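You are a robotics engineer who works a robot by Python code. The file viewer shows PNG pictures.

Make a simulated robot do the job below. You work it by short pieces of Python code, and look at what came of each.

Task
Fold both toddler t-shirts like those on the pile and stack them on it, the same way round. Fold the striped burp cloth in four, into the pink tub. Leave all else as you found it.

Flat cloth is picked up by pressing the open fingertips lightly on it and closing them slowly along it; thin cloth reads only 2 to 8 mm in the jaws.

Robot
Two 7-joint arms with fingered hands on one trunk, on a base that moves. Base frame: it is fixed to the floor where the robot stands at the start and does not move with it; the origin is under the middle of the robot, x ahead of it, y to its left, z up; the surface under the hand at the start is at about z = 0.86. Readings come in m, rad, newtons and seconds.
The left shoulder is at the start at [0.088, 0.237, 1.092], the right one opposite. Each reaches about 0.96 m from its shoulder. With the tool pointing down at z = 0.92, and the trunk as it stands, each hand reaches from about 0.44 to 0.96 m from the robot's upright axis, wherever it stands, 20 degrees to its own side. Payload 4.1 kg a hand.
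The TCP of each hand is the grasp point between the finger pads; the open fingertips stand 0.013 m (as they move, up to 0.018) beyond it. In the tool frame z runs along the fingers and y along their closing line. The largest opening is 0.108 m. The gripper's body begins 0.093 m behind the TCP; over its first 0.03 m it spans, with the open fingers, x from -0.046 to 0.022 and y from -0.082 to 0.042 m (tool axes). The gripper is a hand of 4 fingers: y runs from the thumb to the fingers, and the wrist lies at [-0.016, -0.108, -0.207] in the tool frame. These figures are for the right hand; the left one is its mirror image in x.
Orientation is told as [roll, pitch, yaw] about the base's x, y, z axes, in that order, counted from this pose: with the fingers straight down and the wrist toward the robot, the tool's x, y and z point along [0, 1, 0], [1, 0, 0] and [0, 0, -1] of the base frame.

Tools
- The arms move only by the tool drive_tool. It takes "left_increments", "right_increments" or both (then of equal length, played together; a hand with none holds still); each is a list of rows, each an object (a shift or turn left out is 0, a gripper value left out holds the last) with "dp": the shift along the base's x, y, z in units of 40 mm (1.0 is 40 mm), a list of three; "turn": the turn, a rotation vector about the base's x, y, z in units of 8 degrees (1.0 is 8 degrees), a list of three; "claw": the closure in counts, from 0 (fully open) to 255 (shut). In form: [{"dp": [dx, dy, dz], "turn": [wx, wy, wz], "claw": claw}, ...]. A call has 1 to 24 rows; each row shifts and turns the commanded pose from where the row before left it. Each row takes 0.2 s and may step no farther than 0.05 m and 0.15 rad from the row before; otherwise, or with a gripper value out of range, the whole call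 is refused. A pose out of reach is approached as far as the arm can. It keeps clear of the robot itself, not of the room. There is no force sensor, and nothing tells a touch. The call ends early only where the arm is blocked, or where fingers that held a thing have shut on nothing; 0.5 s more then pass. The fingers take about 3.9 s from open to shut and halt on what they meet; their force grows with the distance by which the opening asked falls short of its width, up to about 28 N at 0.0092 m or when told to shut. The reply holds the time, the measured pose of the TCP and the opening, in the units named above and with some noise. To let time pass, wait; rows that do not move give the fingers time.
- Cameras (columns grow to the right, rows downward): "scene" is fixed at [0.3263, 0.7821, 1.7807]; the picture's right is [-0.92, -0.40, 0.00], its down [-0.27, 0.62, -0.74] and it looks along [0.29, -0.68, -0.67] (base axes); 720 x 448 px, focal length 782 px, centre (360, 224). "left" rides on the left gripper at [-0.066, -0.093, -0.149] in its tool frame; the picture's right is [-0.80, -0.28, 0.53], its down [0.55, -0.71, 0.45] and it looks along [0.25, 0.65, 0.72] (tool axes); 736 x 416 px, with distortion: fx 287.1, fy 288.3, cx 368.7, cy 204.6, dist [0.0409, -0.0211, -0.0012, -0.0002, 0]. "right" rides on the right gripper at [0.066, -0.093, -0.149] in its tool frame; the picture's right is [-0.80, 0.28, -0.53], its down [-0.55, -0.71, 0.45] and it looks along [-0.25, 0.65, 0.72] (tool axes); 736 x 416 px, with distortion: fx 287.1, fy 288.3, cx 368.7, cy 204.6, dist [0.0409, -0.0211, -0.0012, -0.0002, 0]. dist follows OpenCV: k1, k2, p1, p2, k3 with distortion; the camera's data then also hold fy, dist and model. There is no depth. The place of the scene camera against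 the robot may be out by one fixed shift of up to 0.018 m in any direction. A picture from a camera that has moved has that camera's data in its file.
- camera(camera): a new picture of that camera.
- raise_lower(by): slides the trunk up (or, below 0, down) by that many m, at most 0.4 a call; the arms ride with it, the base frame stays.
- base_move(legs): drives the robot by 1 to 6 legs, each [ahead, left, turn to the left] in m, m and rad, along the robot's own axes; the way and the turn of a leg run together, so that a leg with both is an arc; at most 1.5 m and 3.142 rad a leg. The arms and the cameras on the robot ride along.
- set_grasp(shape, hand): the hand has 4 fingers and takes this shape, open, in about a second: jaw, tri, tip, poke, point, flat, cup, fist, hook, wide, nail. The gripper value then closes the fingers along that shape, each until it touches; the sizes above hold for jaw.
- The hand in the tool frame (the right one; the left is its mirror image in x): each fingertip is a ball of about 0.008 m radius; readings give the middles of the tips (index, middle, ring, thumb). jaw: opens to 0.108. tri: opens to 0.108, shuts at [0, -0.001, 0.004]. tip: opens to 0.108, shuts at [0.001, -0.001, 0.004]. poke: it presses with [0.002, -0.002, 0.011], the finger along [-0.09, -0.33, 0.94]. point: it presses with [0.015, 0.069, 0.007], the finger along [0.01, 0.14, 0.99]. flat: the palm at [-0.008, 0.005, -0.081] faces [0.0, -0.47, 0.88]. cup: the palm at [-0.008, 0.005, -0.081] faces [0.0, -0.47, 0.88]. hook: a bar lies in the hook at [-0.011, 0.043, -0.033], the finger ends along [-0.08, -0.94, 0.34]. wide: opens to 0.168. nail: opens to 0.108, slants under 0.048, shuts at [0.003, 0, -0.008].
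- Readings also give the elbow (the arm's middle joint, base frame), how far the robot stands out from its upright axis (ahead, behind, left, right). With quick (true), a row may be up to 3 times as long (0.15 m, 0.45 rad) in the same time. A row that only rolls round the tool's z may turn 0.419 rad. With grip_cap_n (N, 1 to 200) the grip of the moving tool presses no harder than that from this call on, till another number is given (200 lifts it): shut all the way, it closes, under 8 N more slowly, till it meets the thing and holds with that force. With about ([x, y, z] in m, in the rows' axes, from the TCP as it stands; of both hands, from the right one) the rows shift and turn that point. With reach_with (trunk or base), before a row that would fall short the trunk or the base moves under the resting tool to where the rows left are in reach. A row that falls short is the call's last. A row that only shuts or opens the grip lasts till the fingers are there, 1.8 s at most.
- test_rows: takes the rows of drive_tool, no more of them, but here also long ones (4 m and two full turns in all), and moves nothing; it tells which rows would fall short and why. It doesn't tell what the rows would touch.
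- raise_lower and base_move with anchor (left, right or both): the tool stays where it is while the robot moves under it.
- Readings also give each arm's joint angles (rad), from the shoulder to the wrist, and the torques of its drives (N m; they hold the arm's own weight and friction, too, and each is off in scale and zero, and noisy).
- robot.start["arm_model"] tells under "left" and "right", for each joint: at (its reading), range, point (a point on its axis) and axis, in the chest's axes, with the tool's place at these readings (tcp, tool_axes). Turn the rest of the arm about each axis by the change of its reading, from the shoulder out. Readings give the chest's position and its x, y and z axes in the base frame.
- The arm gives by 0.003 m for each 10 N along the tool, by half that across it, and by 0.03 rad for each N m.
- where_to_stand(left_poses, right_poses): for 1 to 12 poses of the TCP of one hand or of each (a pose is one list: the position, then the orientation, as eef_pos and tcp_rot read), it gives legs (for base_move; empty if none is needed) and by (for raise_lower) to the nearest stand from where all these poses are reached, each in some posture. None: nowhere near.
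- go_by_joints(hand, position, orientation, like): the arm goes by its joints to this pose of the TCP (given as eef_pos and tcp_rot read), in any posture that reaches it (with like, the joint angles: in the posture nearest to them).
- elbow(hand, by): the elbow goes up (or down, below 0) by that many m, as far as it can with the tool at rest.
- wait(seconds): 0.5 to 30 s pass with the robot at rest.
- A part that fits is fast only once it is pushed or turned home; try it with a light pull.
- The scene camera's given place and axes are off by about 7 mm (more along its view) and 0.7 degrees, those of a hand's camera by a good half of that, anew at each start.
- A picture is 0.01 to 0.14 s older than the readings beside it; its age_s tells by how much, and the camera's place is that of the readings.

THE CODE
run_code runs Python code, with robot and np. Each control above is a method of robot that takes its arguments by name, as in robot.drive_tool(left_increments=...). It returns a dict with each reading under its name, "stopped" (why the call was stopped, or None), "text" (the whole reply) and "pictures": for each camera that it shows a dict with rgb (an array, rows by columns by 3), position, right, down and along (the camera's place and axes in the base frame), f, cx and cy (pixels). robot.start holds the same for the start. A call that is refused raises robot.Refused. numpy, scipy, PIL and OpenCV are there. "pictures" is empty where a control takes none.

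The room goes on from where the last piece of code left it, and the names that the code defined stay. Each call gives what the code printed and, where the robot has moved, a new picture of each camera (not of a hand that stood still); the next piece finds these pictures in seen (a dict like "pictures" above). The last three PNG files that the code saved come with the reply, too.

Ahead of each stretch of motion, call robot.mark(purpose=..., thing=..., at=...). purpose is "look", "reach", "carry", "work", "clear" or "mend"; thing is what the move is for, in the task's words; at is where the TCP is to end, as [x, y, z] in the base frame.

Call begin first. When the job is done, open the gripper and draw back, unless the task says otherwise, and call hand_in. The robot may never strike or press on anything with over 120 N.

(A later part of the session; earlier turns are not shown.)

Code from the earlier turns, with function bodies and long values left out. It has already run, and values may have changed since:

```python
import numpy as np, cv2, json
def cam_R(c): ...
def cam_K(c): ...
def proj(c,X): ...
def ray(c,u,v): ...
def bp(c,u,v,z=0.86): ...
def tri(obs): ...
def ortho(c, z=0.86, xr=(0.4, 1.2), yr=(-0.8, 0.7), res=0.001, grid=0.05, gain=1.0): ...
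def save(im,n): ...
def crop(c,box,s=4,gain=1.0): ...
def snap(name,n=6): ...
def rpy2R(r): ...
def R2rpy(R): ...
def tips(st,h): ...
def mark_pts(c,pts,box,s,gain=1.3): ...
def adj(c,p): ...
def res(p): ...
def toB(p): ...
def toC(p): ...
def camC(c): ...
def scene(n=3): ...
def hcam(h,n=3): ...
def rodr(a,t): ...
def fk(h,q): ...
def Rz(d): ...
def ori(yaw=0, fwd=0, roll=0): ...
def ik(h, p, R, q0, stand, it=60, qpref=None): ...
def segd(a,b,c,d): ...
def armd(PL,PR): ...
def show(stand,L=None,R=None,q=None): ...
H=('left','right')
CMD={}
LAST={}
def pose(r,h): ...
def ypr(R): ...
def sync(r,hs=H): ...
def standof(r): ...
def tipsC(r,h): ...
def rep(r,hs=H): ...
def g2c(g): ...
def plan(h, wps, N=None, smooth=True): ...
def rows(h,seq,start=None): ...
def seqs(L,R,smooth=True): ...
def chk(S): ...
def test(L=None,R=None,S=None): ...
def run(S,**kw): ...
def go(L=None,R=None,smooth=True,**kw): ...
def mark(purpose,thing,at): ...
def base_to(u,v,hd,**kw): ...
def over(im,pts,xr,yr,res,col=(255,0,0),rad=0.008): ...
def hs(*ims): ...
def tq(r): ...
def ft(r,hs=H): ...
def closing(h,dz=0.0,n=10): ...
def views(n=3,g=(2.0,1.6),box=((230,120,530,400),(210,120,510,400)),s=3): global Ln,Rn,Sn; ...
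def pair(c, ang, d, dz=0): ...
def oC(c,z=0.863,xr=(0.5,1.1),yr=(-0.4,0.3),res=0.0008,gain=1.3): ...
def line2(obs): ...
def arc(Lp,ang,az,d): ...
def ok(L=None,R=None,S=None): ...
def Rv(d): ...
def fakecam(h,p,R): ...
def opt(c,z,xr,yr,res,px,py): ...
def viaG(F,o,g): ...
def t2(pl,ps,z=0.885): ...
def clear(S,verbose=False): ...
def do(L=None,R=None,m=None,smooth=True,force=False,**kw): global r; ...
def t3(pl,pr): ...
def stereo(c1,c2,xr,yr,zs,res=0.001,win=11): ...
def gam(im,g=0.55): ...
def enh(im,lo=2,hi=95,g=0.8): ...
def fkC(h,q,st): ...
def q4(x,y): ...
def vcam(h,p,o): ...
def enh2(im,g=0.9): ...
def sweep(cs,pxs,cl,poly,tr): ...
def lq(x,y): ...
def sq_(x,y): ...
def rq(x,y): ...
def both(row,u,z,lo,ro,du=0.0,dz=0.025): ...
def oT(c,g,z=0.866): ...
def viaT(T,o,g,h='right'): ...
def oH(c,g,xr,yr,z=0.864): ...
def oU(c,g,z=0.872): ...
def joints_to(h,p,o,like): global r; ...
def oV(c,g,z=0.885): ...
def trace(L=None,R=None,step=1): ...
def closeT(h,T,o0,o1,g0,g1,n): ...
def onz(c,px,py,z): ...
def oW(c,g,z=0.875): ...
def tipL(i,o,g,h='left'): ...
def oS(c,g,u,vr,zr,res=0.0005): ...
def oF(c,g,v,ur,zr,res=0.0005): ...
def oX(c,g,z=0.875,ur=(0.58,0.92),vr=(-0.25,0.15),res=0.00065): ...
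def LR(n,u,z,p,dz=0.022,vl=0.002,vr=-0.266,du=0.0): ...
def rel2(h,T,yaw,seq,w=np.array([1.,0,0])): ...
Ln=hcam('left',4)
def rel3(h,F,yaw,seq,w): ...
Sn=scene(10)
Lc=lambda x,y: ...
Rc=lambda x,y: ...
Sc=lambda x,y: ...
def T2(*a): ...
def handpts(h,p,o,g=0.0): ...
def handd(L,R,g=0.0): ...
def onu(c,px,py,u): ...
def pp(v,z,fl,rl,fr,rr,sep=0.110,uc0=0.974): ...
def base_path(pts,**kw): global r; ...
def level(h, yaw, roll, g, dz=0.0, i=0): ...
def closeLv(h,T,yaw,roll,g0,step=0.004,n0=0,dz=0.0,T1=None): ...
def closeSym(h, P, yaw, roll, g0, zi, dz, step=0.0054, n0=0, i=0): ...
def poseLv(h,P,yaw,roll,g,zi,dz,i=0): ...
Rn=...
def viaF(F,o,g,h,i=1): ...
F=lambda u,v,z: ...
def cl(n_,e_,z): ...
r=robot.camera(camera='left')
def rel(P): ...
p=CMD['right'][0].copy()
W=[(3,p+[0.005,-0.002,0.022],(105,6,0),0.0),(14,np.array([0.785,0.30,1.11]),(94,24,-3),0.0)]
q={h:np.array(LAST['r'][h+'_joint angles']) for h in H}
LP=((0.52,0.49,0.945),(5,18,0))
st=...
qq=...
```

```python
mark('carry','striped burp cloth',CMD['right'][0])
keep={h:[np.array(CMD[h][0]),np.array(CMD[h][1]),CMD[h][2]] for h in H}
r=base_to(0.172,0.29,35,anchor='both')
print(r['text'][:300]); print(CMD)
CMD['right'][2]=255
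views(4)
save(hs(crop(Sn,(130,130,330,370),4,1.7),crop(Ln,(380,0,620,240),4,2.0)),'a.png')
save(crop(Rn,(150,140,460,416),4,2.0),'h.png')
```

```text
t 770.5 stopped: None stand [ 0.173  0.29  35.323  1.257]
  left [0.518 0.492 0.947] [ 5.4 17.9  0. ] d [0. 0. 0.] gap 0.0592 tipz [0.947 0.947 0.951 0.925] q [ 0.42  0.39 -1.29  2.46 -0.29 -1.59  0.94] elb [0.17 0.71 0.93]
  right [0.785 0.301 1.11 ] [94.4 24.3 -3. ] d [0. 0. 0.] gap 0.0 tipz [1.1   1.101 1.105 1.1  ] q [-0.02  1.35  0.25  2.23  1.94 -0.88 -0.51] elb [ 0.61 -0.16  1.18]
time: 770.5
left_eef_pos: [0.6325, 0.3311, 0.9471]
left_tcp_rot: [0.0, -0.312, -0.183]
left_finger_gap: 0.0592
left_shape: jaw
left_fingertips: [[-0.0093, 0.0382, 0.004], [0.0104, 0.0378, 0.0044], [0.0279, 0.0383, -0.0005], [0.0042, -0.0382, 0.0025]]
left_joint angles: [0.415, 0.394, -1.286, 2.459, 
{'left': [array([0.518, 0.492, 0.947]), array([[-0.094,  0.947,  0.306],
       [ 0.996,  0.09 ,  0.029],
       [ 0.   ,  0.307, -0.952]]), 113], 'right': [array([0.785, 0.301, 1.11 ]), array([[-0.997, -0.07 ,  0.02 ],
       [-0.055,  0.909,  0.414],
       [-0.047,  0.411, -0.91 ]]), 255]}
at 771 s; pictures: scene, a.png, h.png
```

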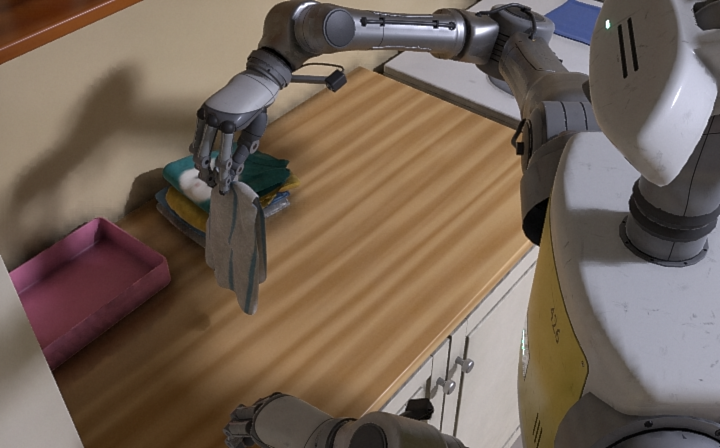

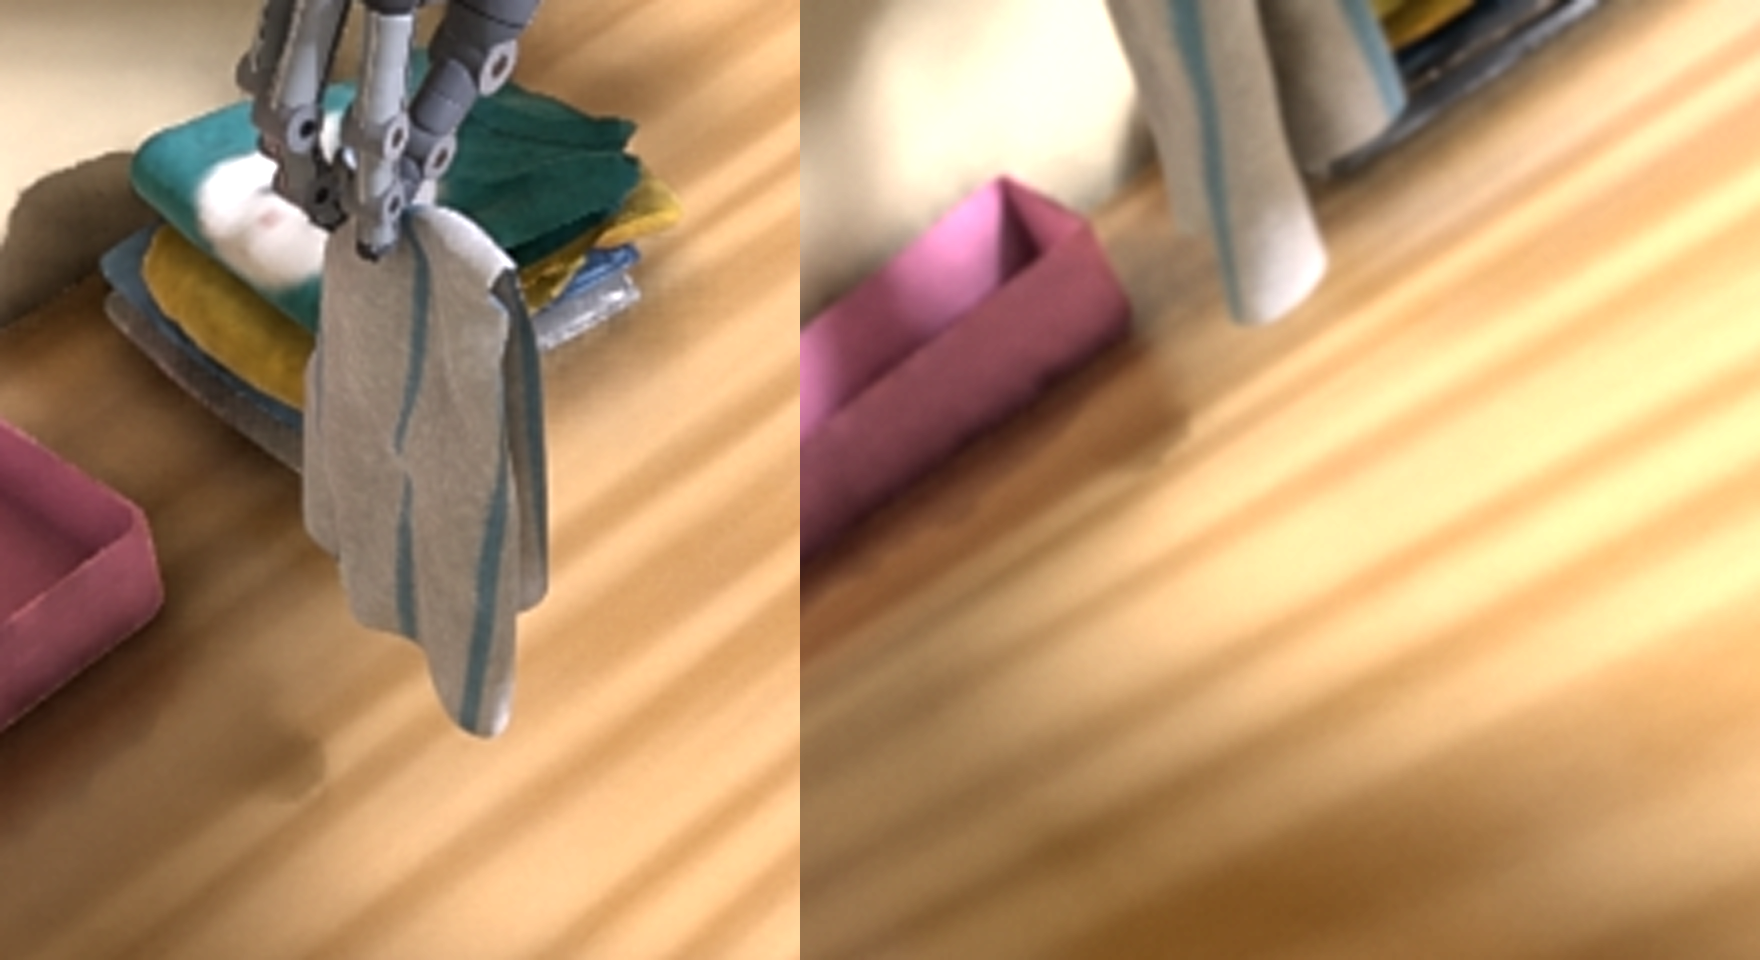

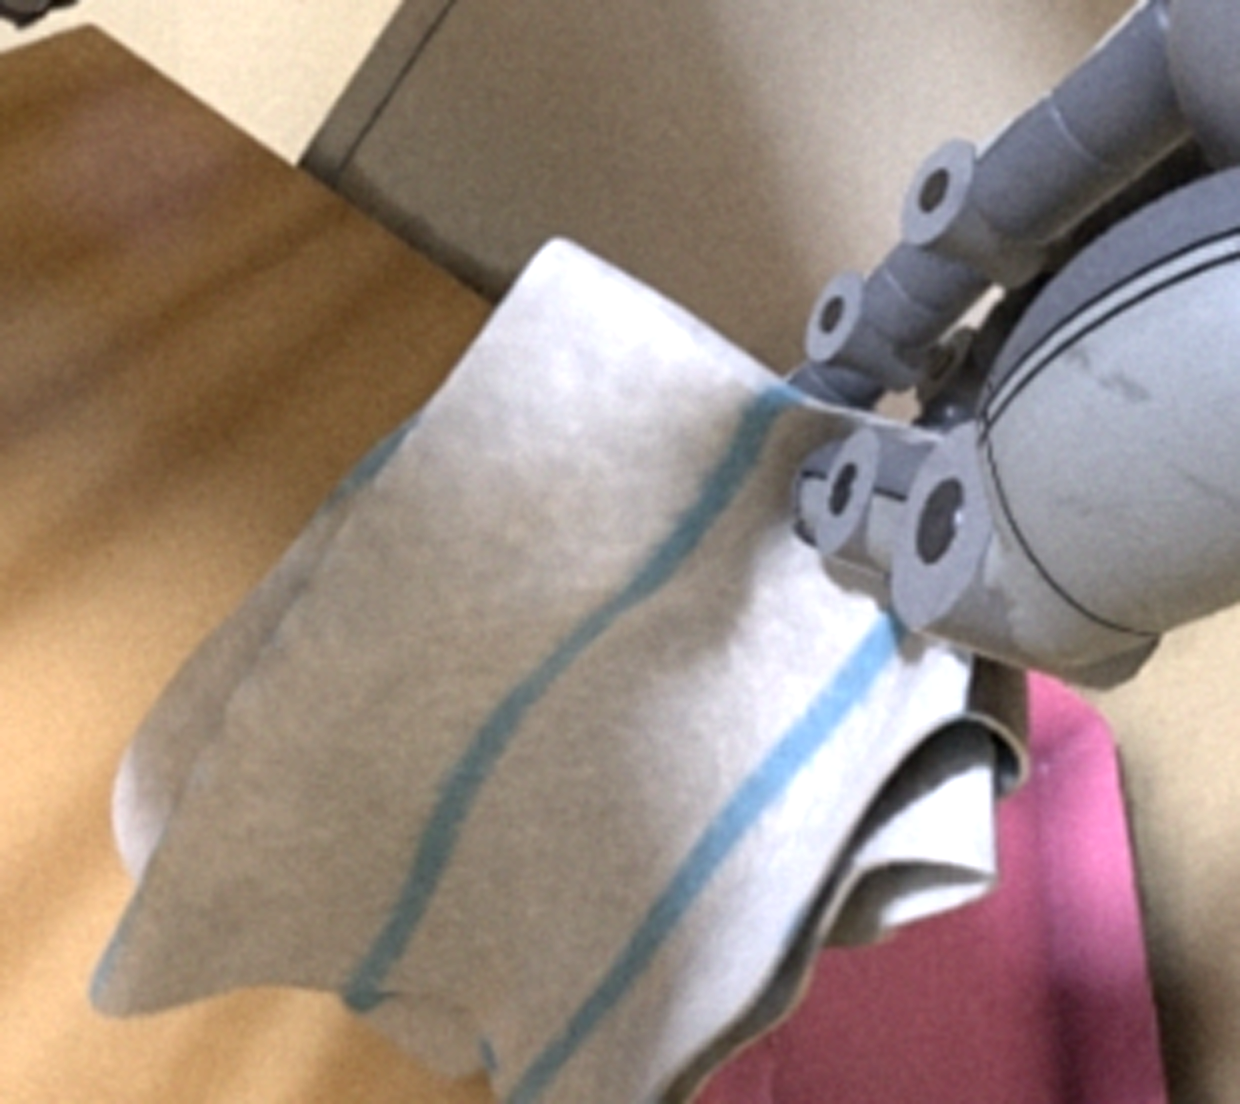

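```python
P=CMD['right'][0]
for nm,ob in (('finger tube',[(Sn,130+483/4,130+736/4),(Ln,380+(1258-800)/4,324/4)]),
              ('thumb tube',[(Sn,130+543/4,130+600/4),(Ln,380+(1403-800)/4,108/4),(Rn,150+100/4,140+1008/4)]),
              ('apex',[(Sn,130+512/4,130+270/4),(Rn,150+557/4,140+238/4)]),
              ('finger far',[(Sn,130+308/4,130+532/4),(Ln,380+(1168-800)/4,195/4)]),
              ('finger mid',[(Sn,130+358/4,130+618/4),(Ln,380+(1182-800)/4,232/4)])):
    X,e=tri(ob); print(nm,X,X-P,e)
print(tri([(Sn,165.6,257.8),(Ln,380+(1092-800)/4,222/4)]),tri([(Sn,98.9,217.1),(Ln,380+(1005-800)/4,177/4)]))
```

```text
finger tube [0.726 0.338 0.911] [-0.059  0.037 -0.199] [array([-0.5,  0.9]), array([ 0.8, -1.3])]
thumb tube [0.747 0.283 0.928] [-0.038 -0.018 -0.182] [array([-0.3, -0.6]), array([1.3, 0.6]), array([ 0.9, -1.5])]
apex [0.723 0.299 1.115] [-0.062 -0.001  0.005] [array([-0.7, -0.4]), array([-2. , -0.1])]
finger far [0.846 0.317 0.92 ] [ 0.061  0.016 -0.19 ] [array([-2.3,  3.4]), array([ 2.7, -4.7])]
finger mid [0.799 0.331 0.92 ] [ 0.014  0.03  -0.19 ] [array([-0.6,  0.9]), array([ 0.8, -1.3])]
(array([0.922, 0.335, 0.904]), [array([-0.5,  0.8]), array([ 0.5, -1. ])]) (array([1.089, 0.339, 0.901]), [array([-0.2,  0.4]), array([ 0.2, -0.4])])
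at 771 s; pictures: none, as the robot has not moved
```

```python
U=1.0
W=[(6,np.array([0.89,0.288,1.112]),(92,30,-3),0.0),(12,np.array([0.985,0.28,1.105]),(91,30,-3),0.0),(16,np.array([U,0.28,1.072]),(91,27,-3),0.0),
   (22,np.array([U,0.35,1.058]),(91,24,-3),0.0),(28,np.array([U,0.415,1.022]),(91,20,-3),0.0),(34,np.array([U,0.465,0.975]),(91,17,-3),0.0)]
S=seqs(None,W); print(np.min([handd(LP,a[:2])[2][2:] for a in S['right']],axis=0), np.array([a[0] for a in S['right']])[::2])
trace(None,W,4)
```

```text
[0.032 0.034] [[0.803 0.298 1.111]
 [0.839 0.294 1.112]
 [0.873 0.29  1.112]
 [0.908 0.286 1.112]
 [0.946 0.283 1.11 ]
 [0.976 0.28  1.107]
 [0.991 0.28  1.099]
 [0.999 0.28  1.079]
 [1.    0.284 1.069]
 [1.    0.307 1.065]
 [1.    0.337 1.061]
 [1.    0.361 1.054]
 [1.    0.384 1.043]
 [1.    0.405 1.029]
 [1.    0.424 1.015]
 [1.    0.442 1.   ]
 [1.    0.458 0.984]]
0  r [ 0.04  1.33  0.21  2.14  1.97 -0.92 -0.56] el [ 0.61 -0.15  1.17] e 0.000 0.38
4  r [ 0.18  1.24  0.17  1.9   2.02 -1.03 -0.71] el [ 0.63 -0.12  1.15] e 0.000 0.44
8  r [ 0.37  1.18  0.09  1.61  2.02 -1.17 -0.84] el [ 0.67 -0.08  1.14] e 0.000 0.5
12  r [ 0.51  1.13  0.03  1.41  1.98 -1.26 -0.92] el [ 0.69 -0.04  1.14] e 0.000 0.54
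16  r [ 0.54  1.09 -0.01  1.36  1.92 -1.27 -0.96] el [ 0.7  -0.03  1.14] e 0.000 0.54
20  r [ 0.62  1.04 -0.11  1.38  1.83 -1.22 -0.88] el [0.71 0.   1.13] e 0.000 0.52
24  r [ 0.69  0.97 -0.2   1.36  1.74 -1.18 -0.83] el [0.72 0.03 1.13] e 0.000 0.5
28  r [ 0.75  0.9  -0.29  1.32  1.66 -1.15 -0.81] el [0.72 0.07 1.12] e 0.000 0.49
32  r [ 0.79  0.83 -0.36  1.25  1.6  -1.11 -0.82] el [0.73 0.1  1.11] e 0.000 0.48
33  r [ 0.8   0.82 -0.37  1.23  1.58 -1.1  -0.83] el [0.73 0.1  1.11] e 0.000 0.47
every row is in reach
at 772 s; pictures: scene
```

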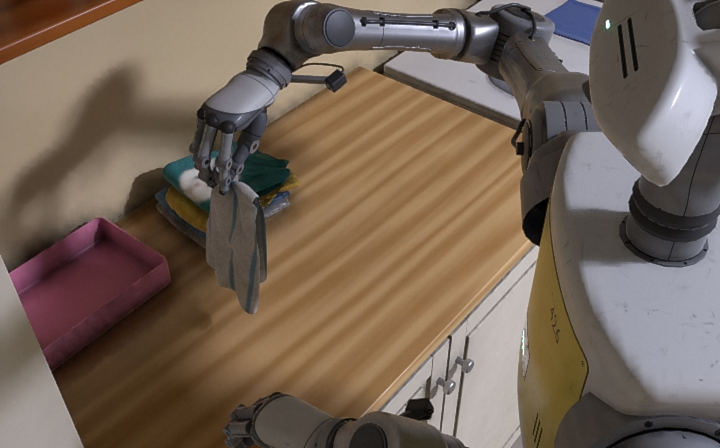

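```python
print(do(None,W[:3],m=('carry','striped burp cloth')))
views(4)
save(hs(crop(Sn,(20,60,260,320),3.6,1.7),crop(Ln,(320,0,520,180),5.2,2.0)),'a.png')
save(crop(Rn,(100,100,560,416),3,2.2),'h.png')
```

```text
t 776.4 stopped: None stand [ 0.173  0.29  35.323  1.257]
  right [0.998 0.282 1.073] [91.  27.1 -3.1] d [-1.9  2.1  0.5] gap 0.0 tipz [1.063 1.063 1.067 1.063] q [ 0.5   1.14 -0.02  1.41  1.97 -1.22 -0.95] elb [ 0.69 -0.04  1.14]
True
at 777 s; pictures: scene, right, a.png, h.png
```

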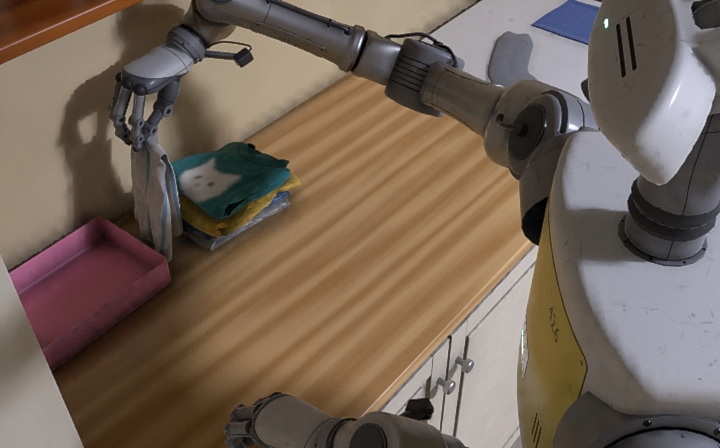

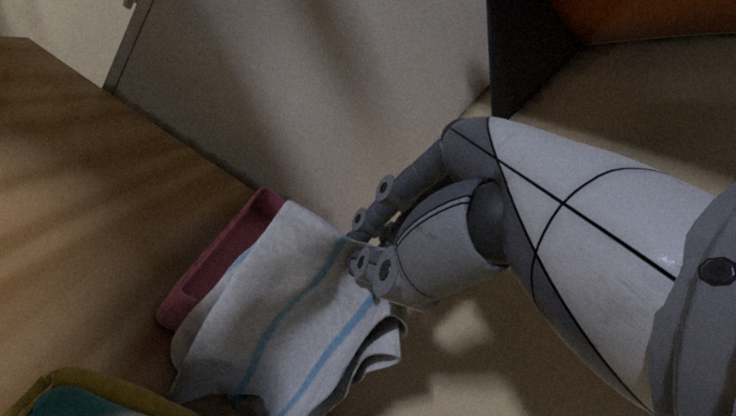

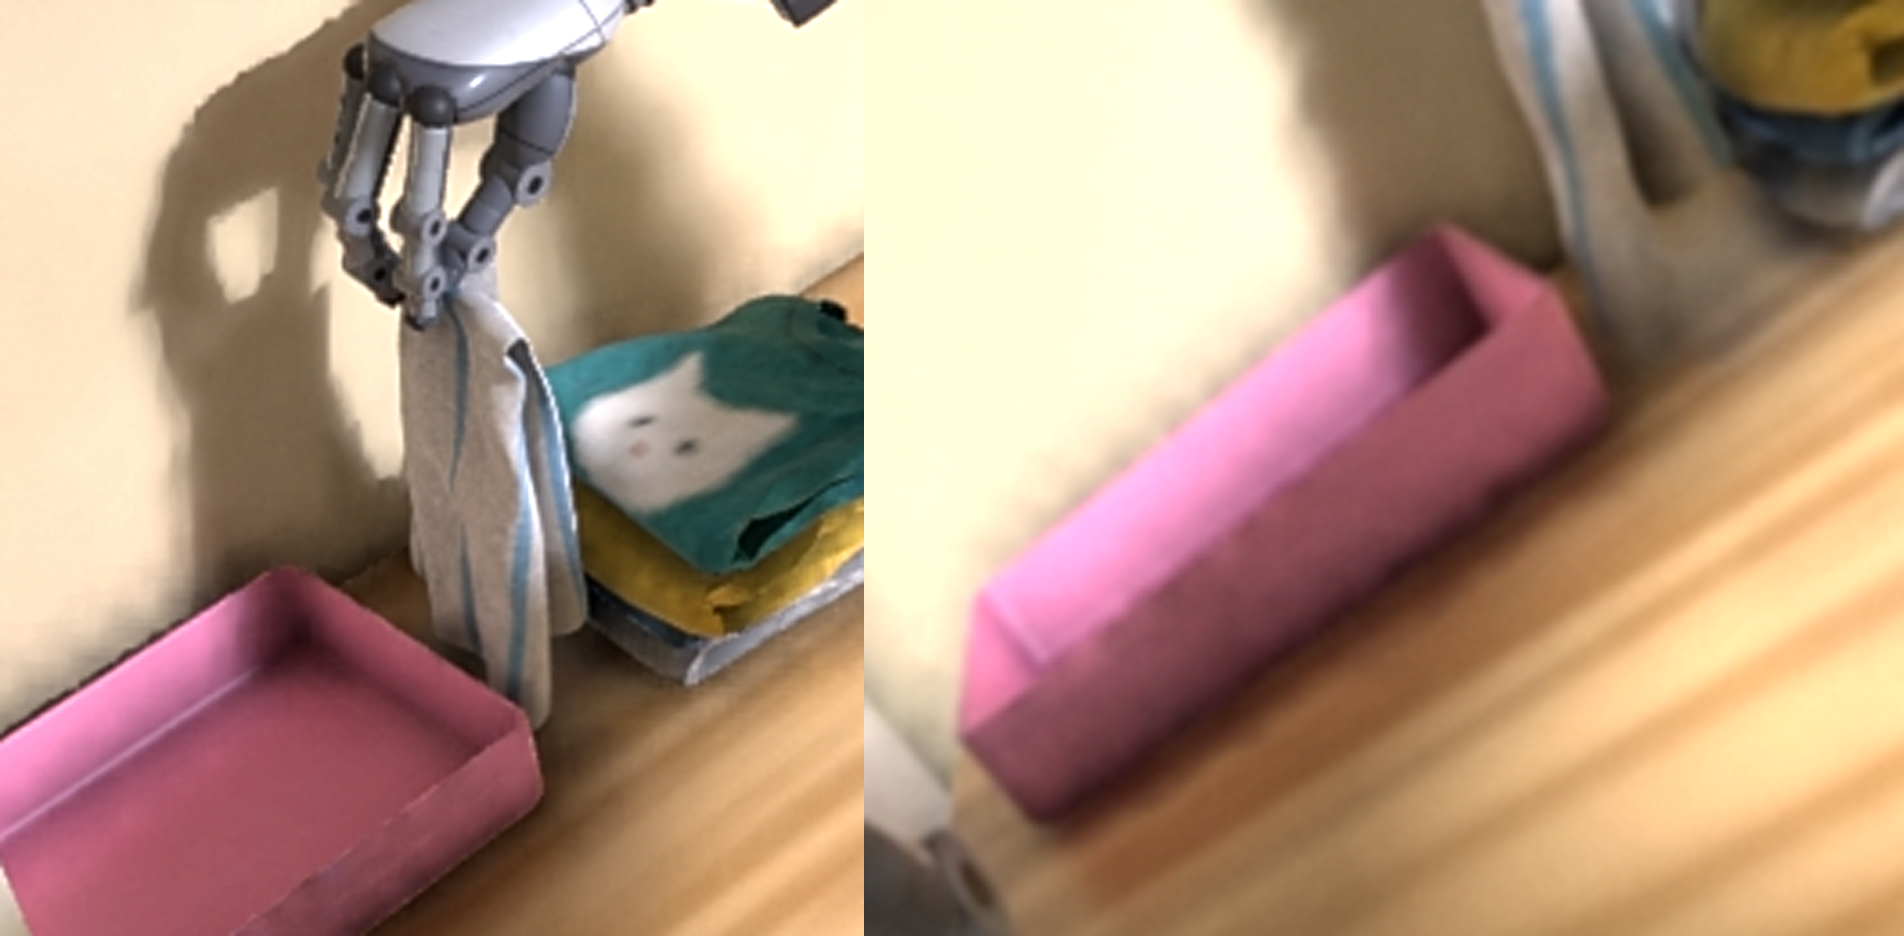

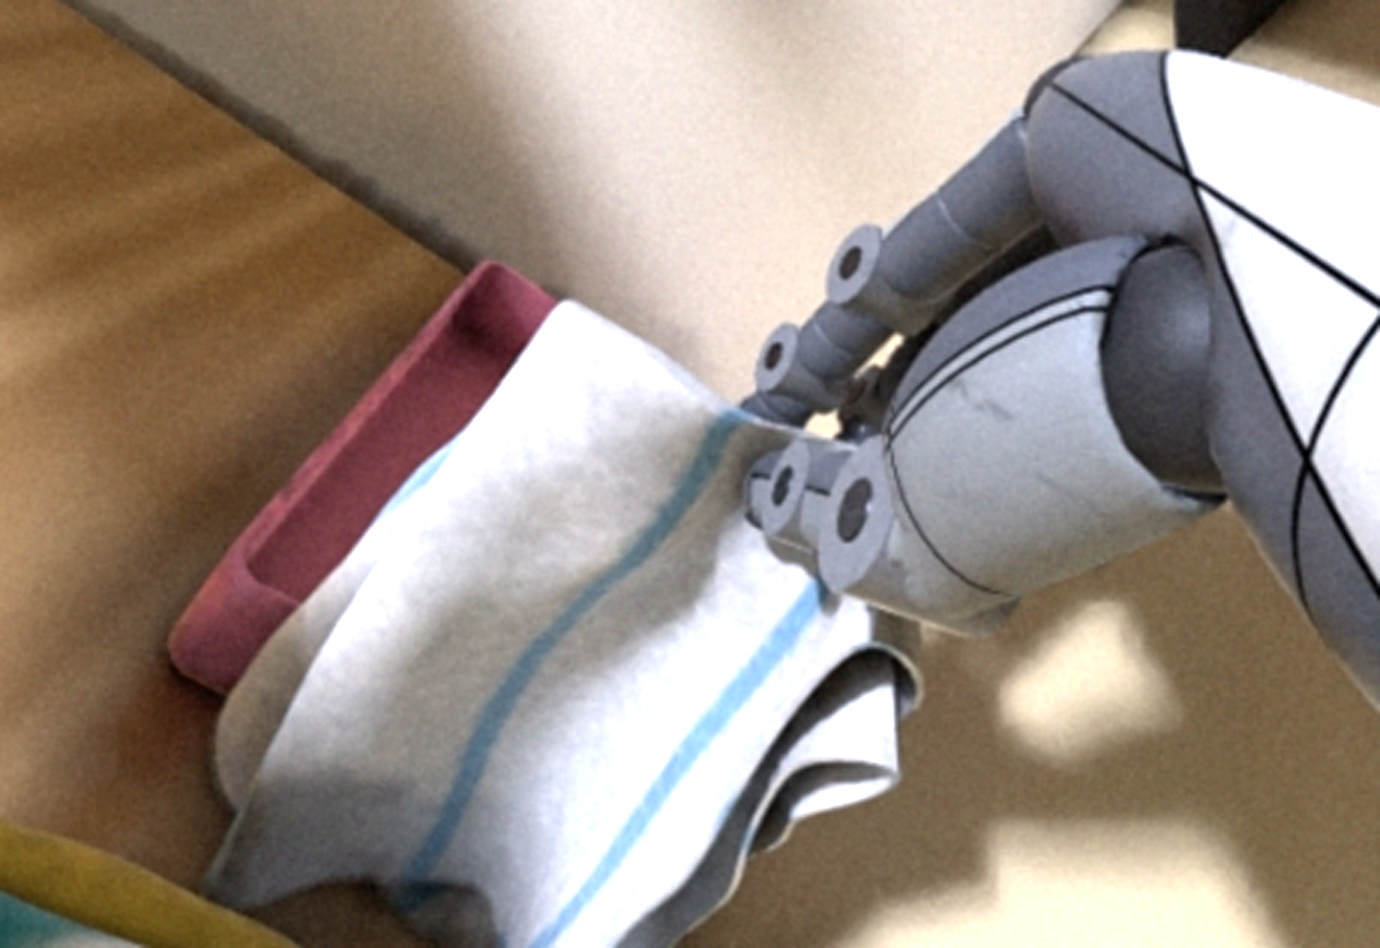

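```python
W2=[(6,np.array([U+0.001,0.345,1.058]),(91,24,-3),0.0),(12,np.array([U+0.002,0.41,1.02]),(91,20,-3),0.0),(18,np.array([U+0.002,0.462,0.972]),(91,17,-3),0.0)]
print(do(None,W2,m=('carry','striped burp cloth')))
views(4)
save(hs(crop(Sn,(0,110,240,370),3.6,1.7),crop(Ln,(300,0,500,180),5.2,2.0)),'a.png')
save(crop(Rn,(100,100,560,416),3,2.4),'h.png')
```

```text
t 781.9 stopped: None stand [ 0.173  0.29  35.323  1.257]
  right [1.    0.464 0.972] [91.2 17.  -3.3] d [-2.2  2.4  0.4] gap 0.0 tipz [0.961 0.962 0.967 0.963] q [ 0.78  0.85 -0.4   1.28  1.6  -1.07 -0.8 ] elb [0.73 0.09 1.11]
True
at 782 s; pictures: scene, right, a.png, h.png
```

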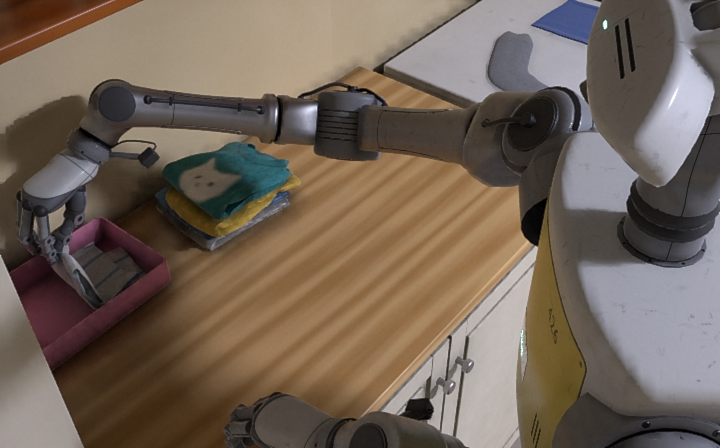

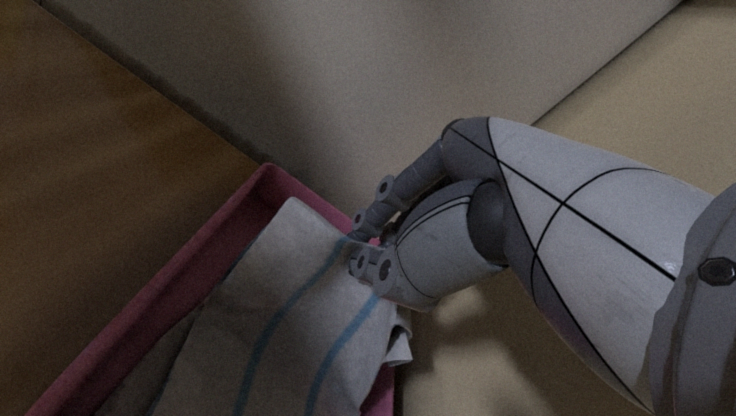

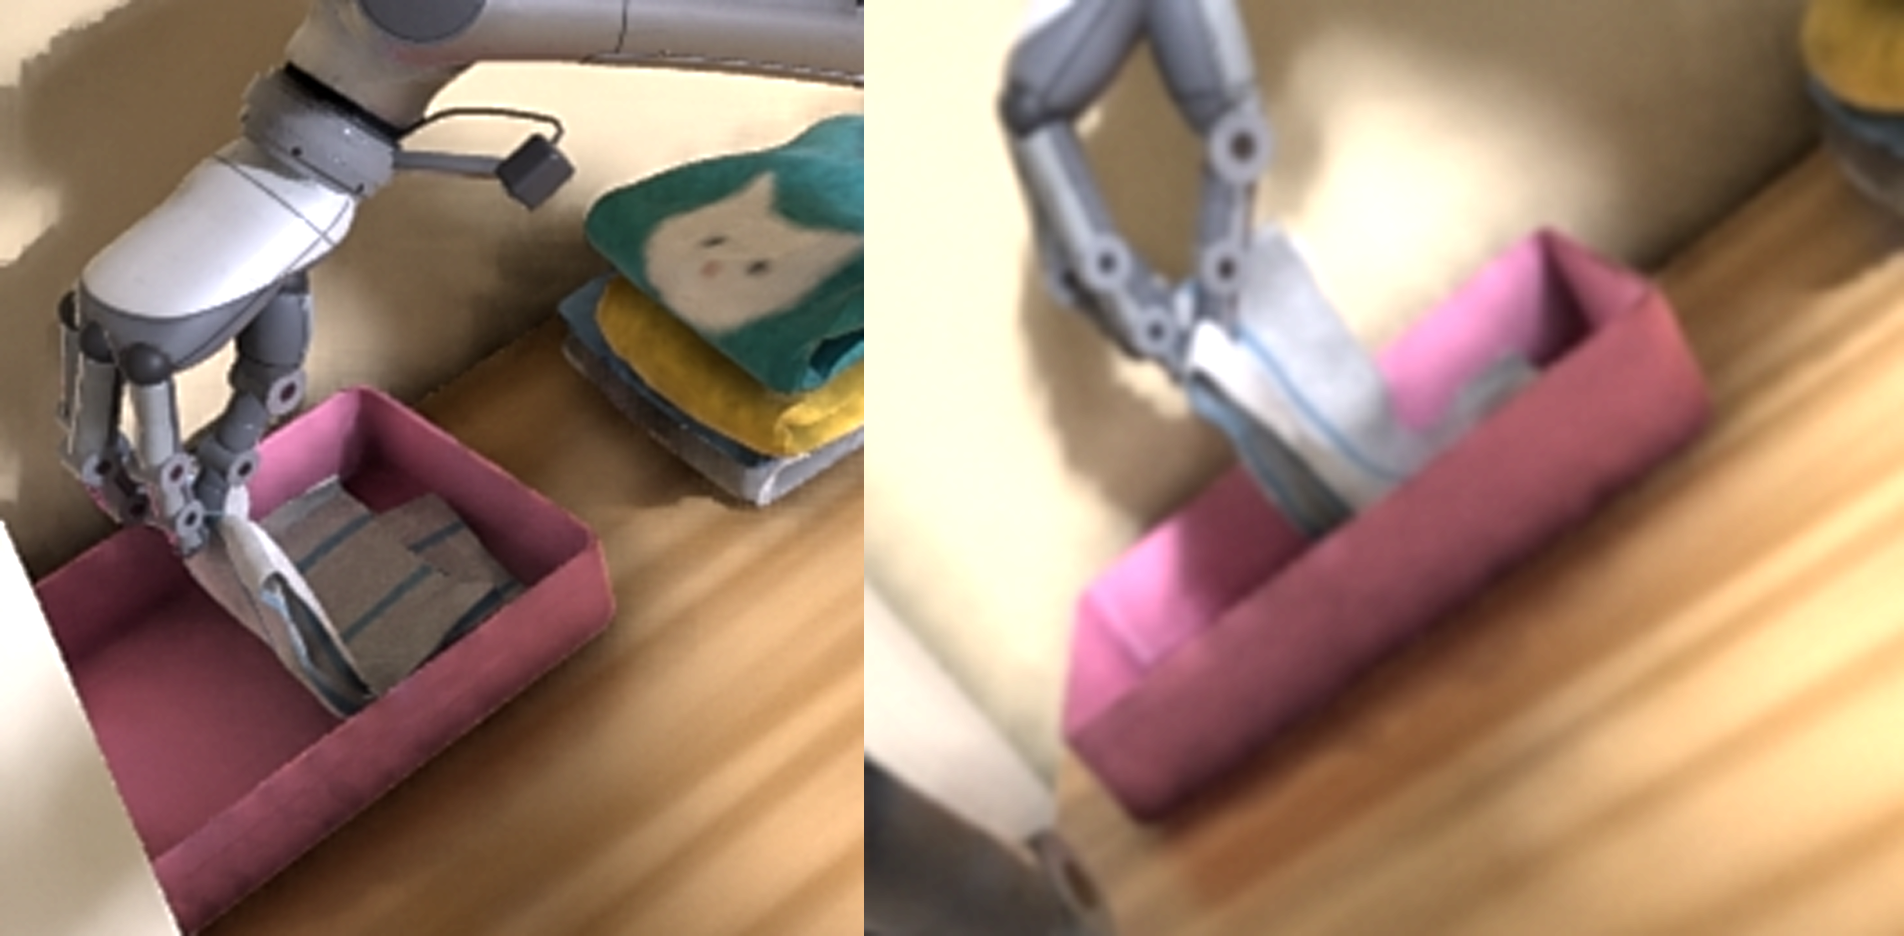

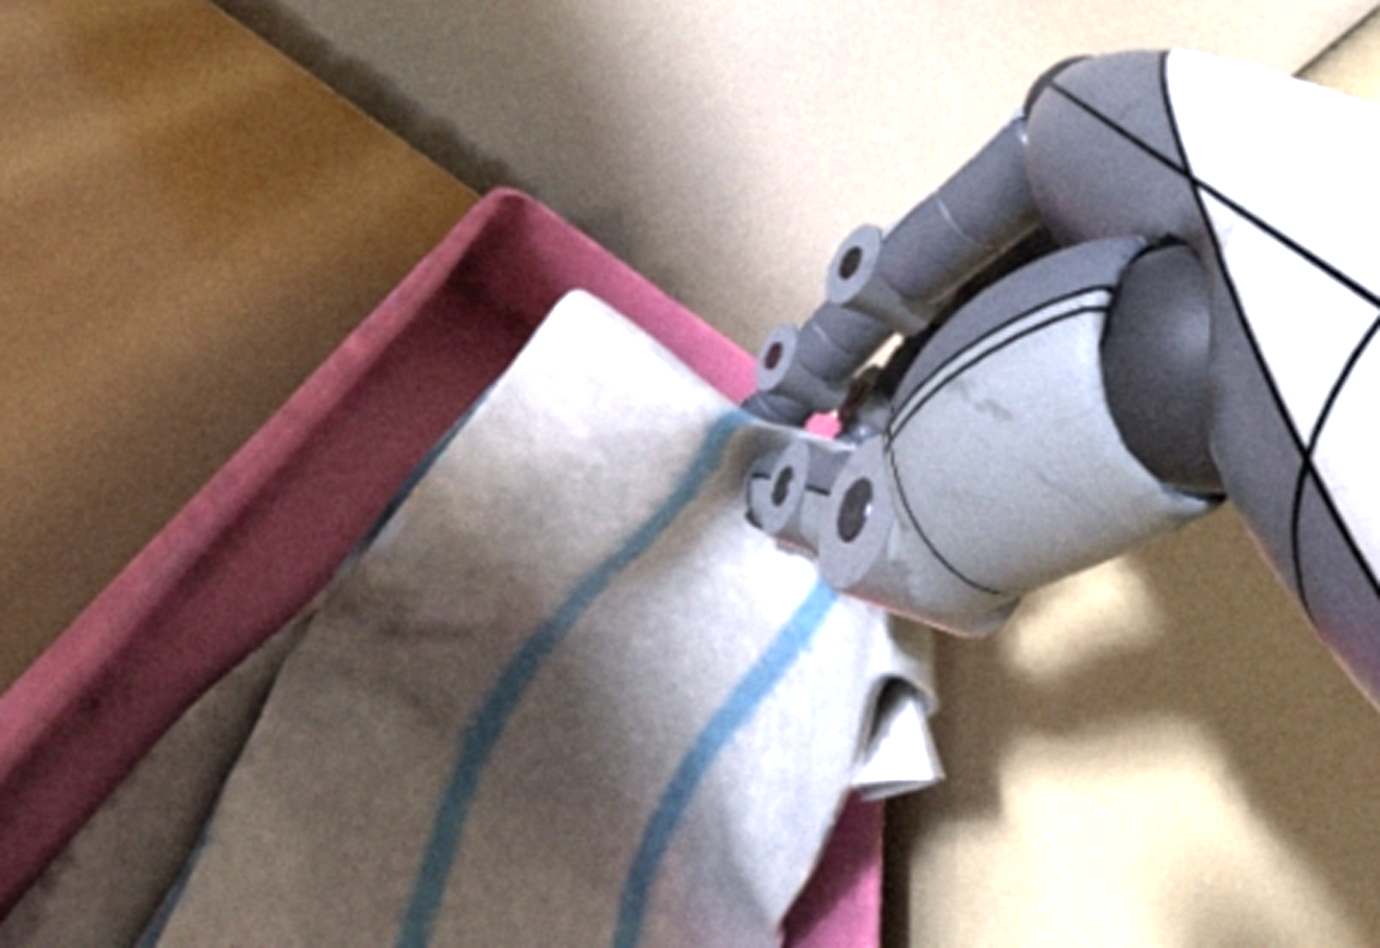

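```python
views(8)
save(hs(oX(Sn,2.0,0.875,(0.89,1.11),(0.30,0.60),0.0003),crop(Sn,(40,210,180,330),6.2,2.4)),'a.png')
save(oX(Rn,3.0,0.88,(0.89,1.11),(0.30,0.60),0.0003),'b.png')
```

```text
at 782 s; pictures: h.png, a.png, b.png
```

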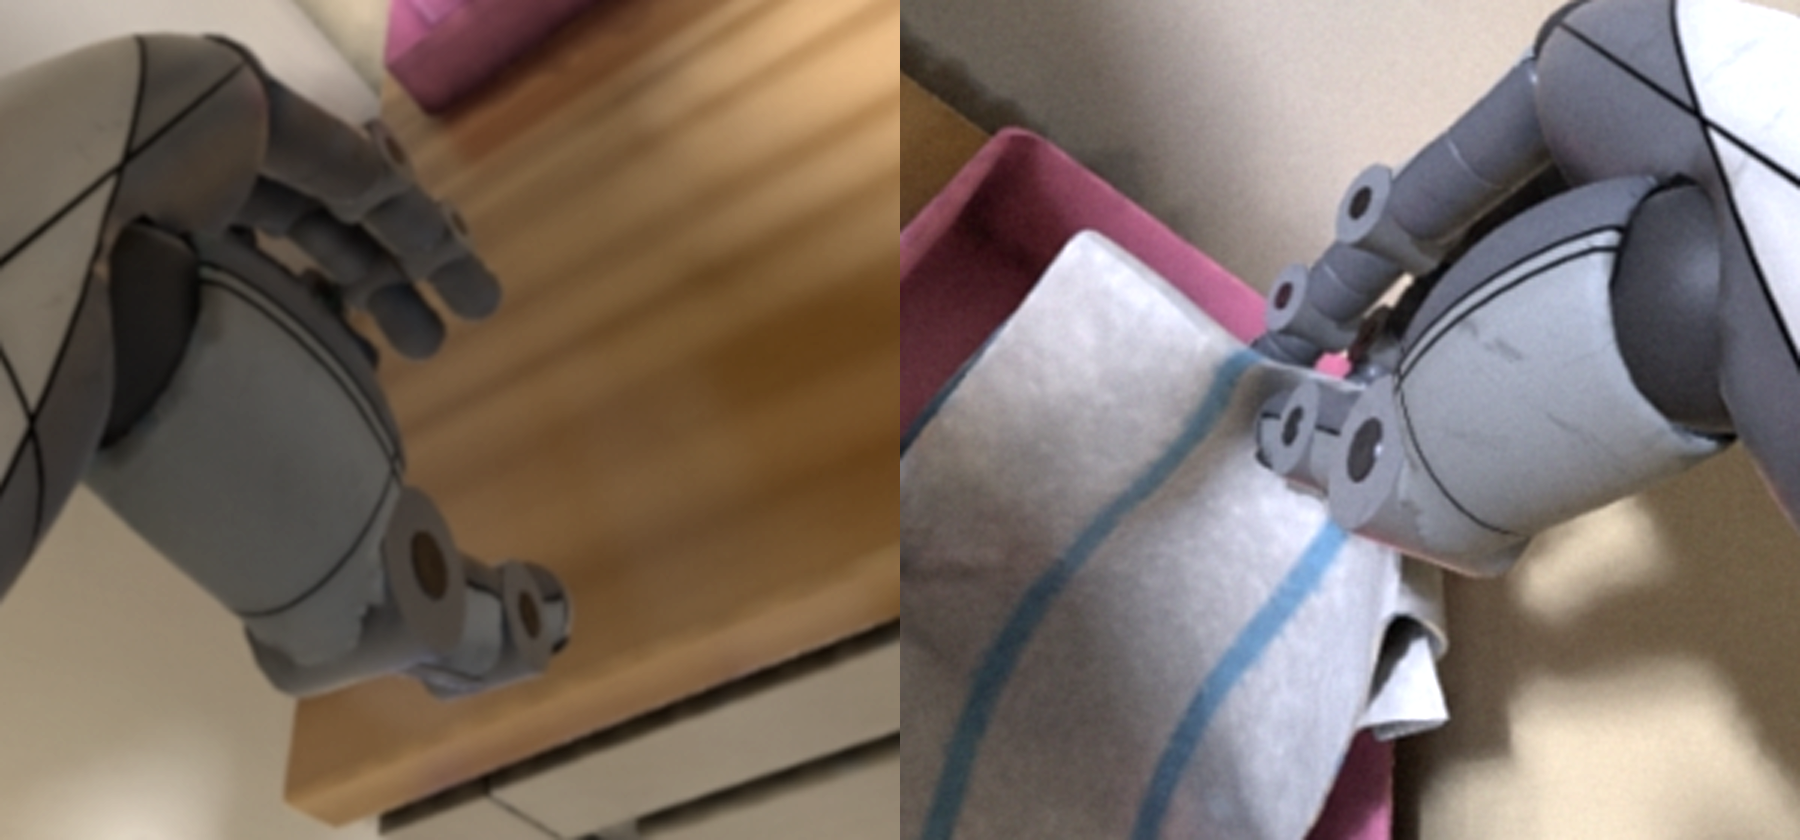

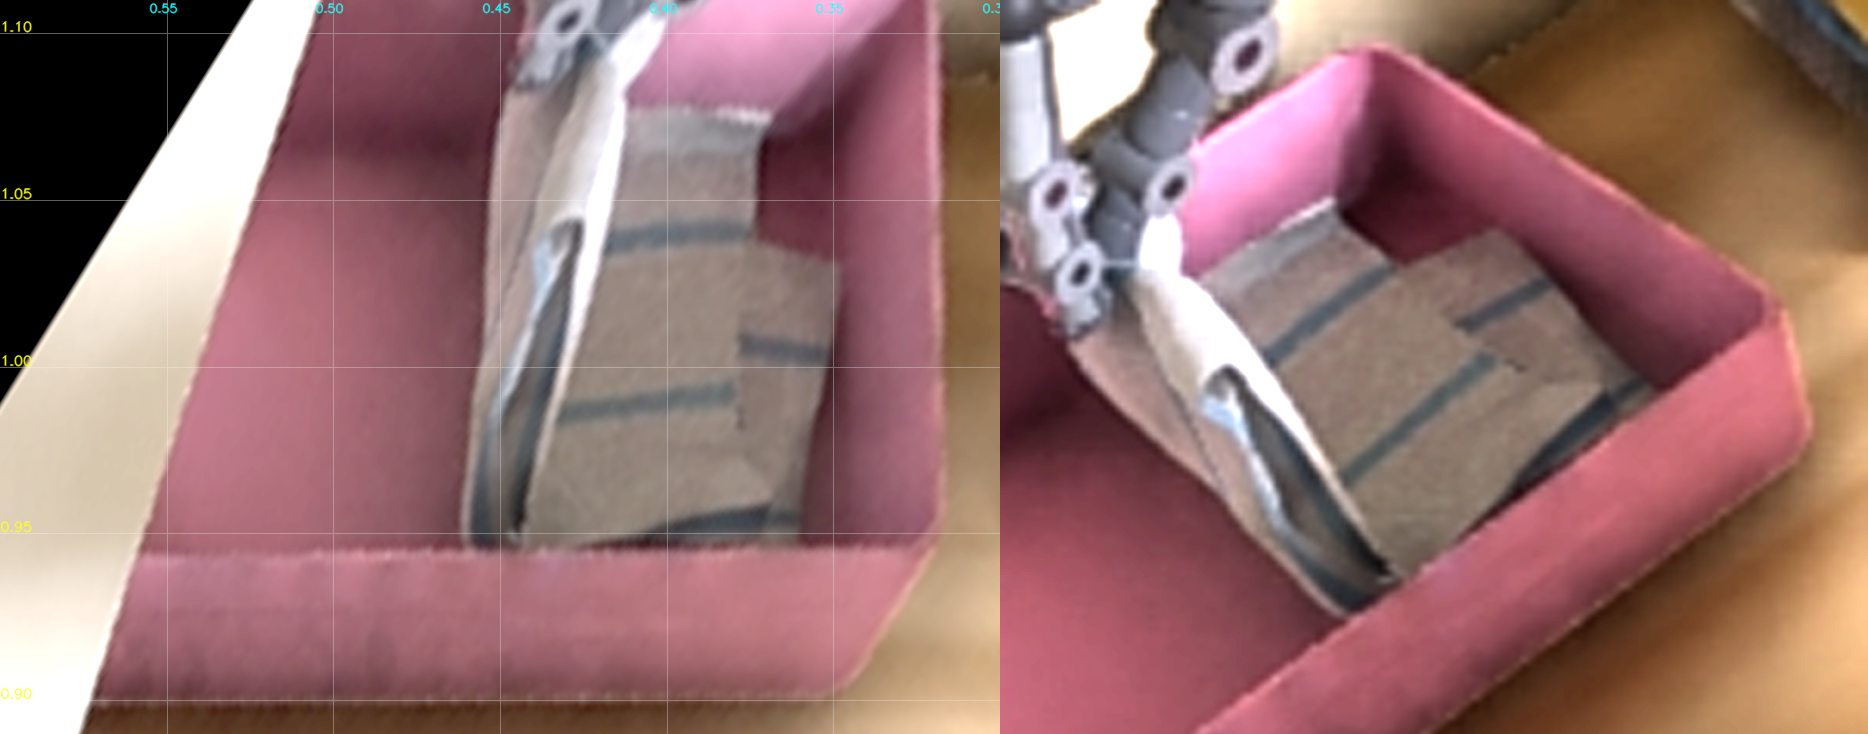

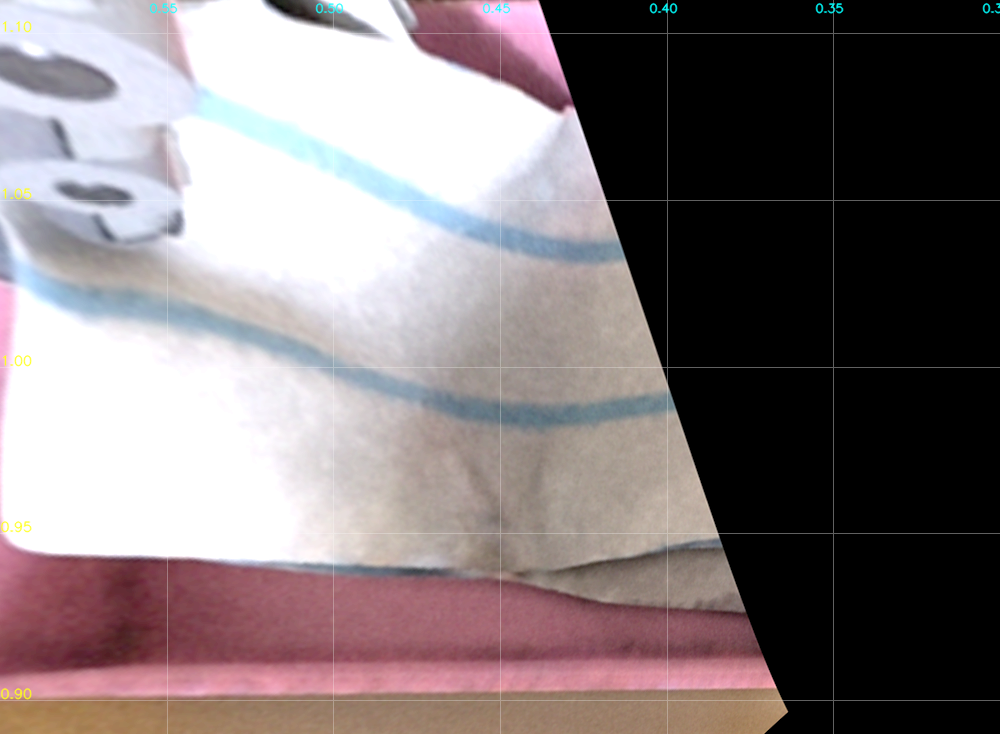

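```python
W3=[(5,np.array([U+0.001,0.50,0.933]),(91,12,-3),0.0),(11,np.array([U+0.001,0.533,0.894]),(91,6,-2),0.0)]
trace(None,W3,3)
print(do(None,W3,m=('carry','striped burp cloth')))
views(5)
save(hs(oX(Sn,2.0,0.875,(0.89,1.11),(0.30,0.60),0.0003),crop(Sn,(0,200,180,380),4.1,2.2)),'a.png')
save(hs(crop(Rn,(100,100,560,416),2.5,2.6),crop(Ln,(300,20,480,180),4.7,2.0)),'h.png')
```

```text
0  r [ 0.82  0.81 -0.42  1.19  1.6  -1.08 -0.84] el [0.73 0.11 1.11] e 0.000 0.47
3  r [ 0.86  0.75 -0.48  1.12  1.54 -1.07 -0.84] el [0.73 0.14 1.11] e 0.000 0.44
6  r [ 0.91  0.69 -0.53  1.02  1.5  -1.07 -0.85] el [0.73 0.17 1.12] e 0.000 0.42
9  r [ 0.97  0.63 -0.57  0.89  1.48 -1.07 -0.88] el [0.73 0.2  1.12] e 0.000 0.4
10  r [ 0.99  0.61 -0.58  0.85  1.47 -1.07 -0.89] el [0.73 0.21 1.12] e 0.000 0.39
every row is in reach
t 784.9 stopped: None stand [ 0.173  0.29  35.323  1.257]
  right [0.999 0.535 0.894] [91.1  5.8 -2. ] d [-1.8  2.1  0.5] gap 0.0 tipz [0.881 0.882 0.888 0.886] q [ 0.96  0.63 -0.58  0.94  1.44 -1.07 -0.83] elb [0.73 0.2  1.12]
True
at 785 s; pictures: scene, right, a.png, h.png
```

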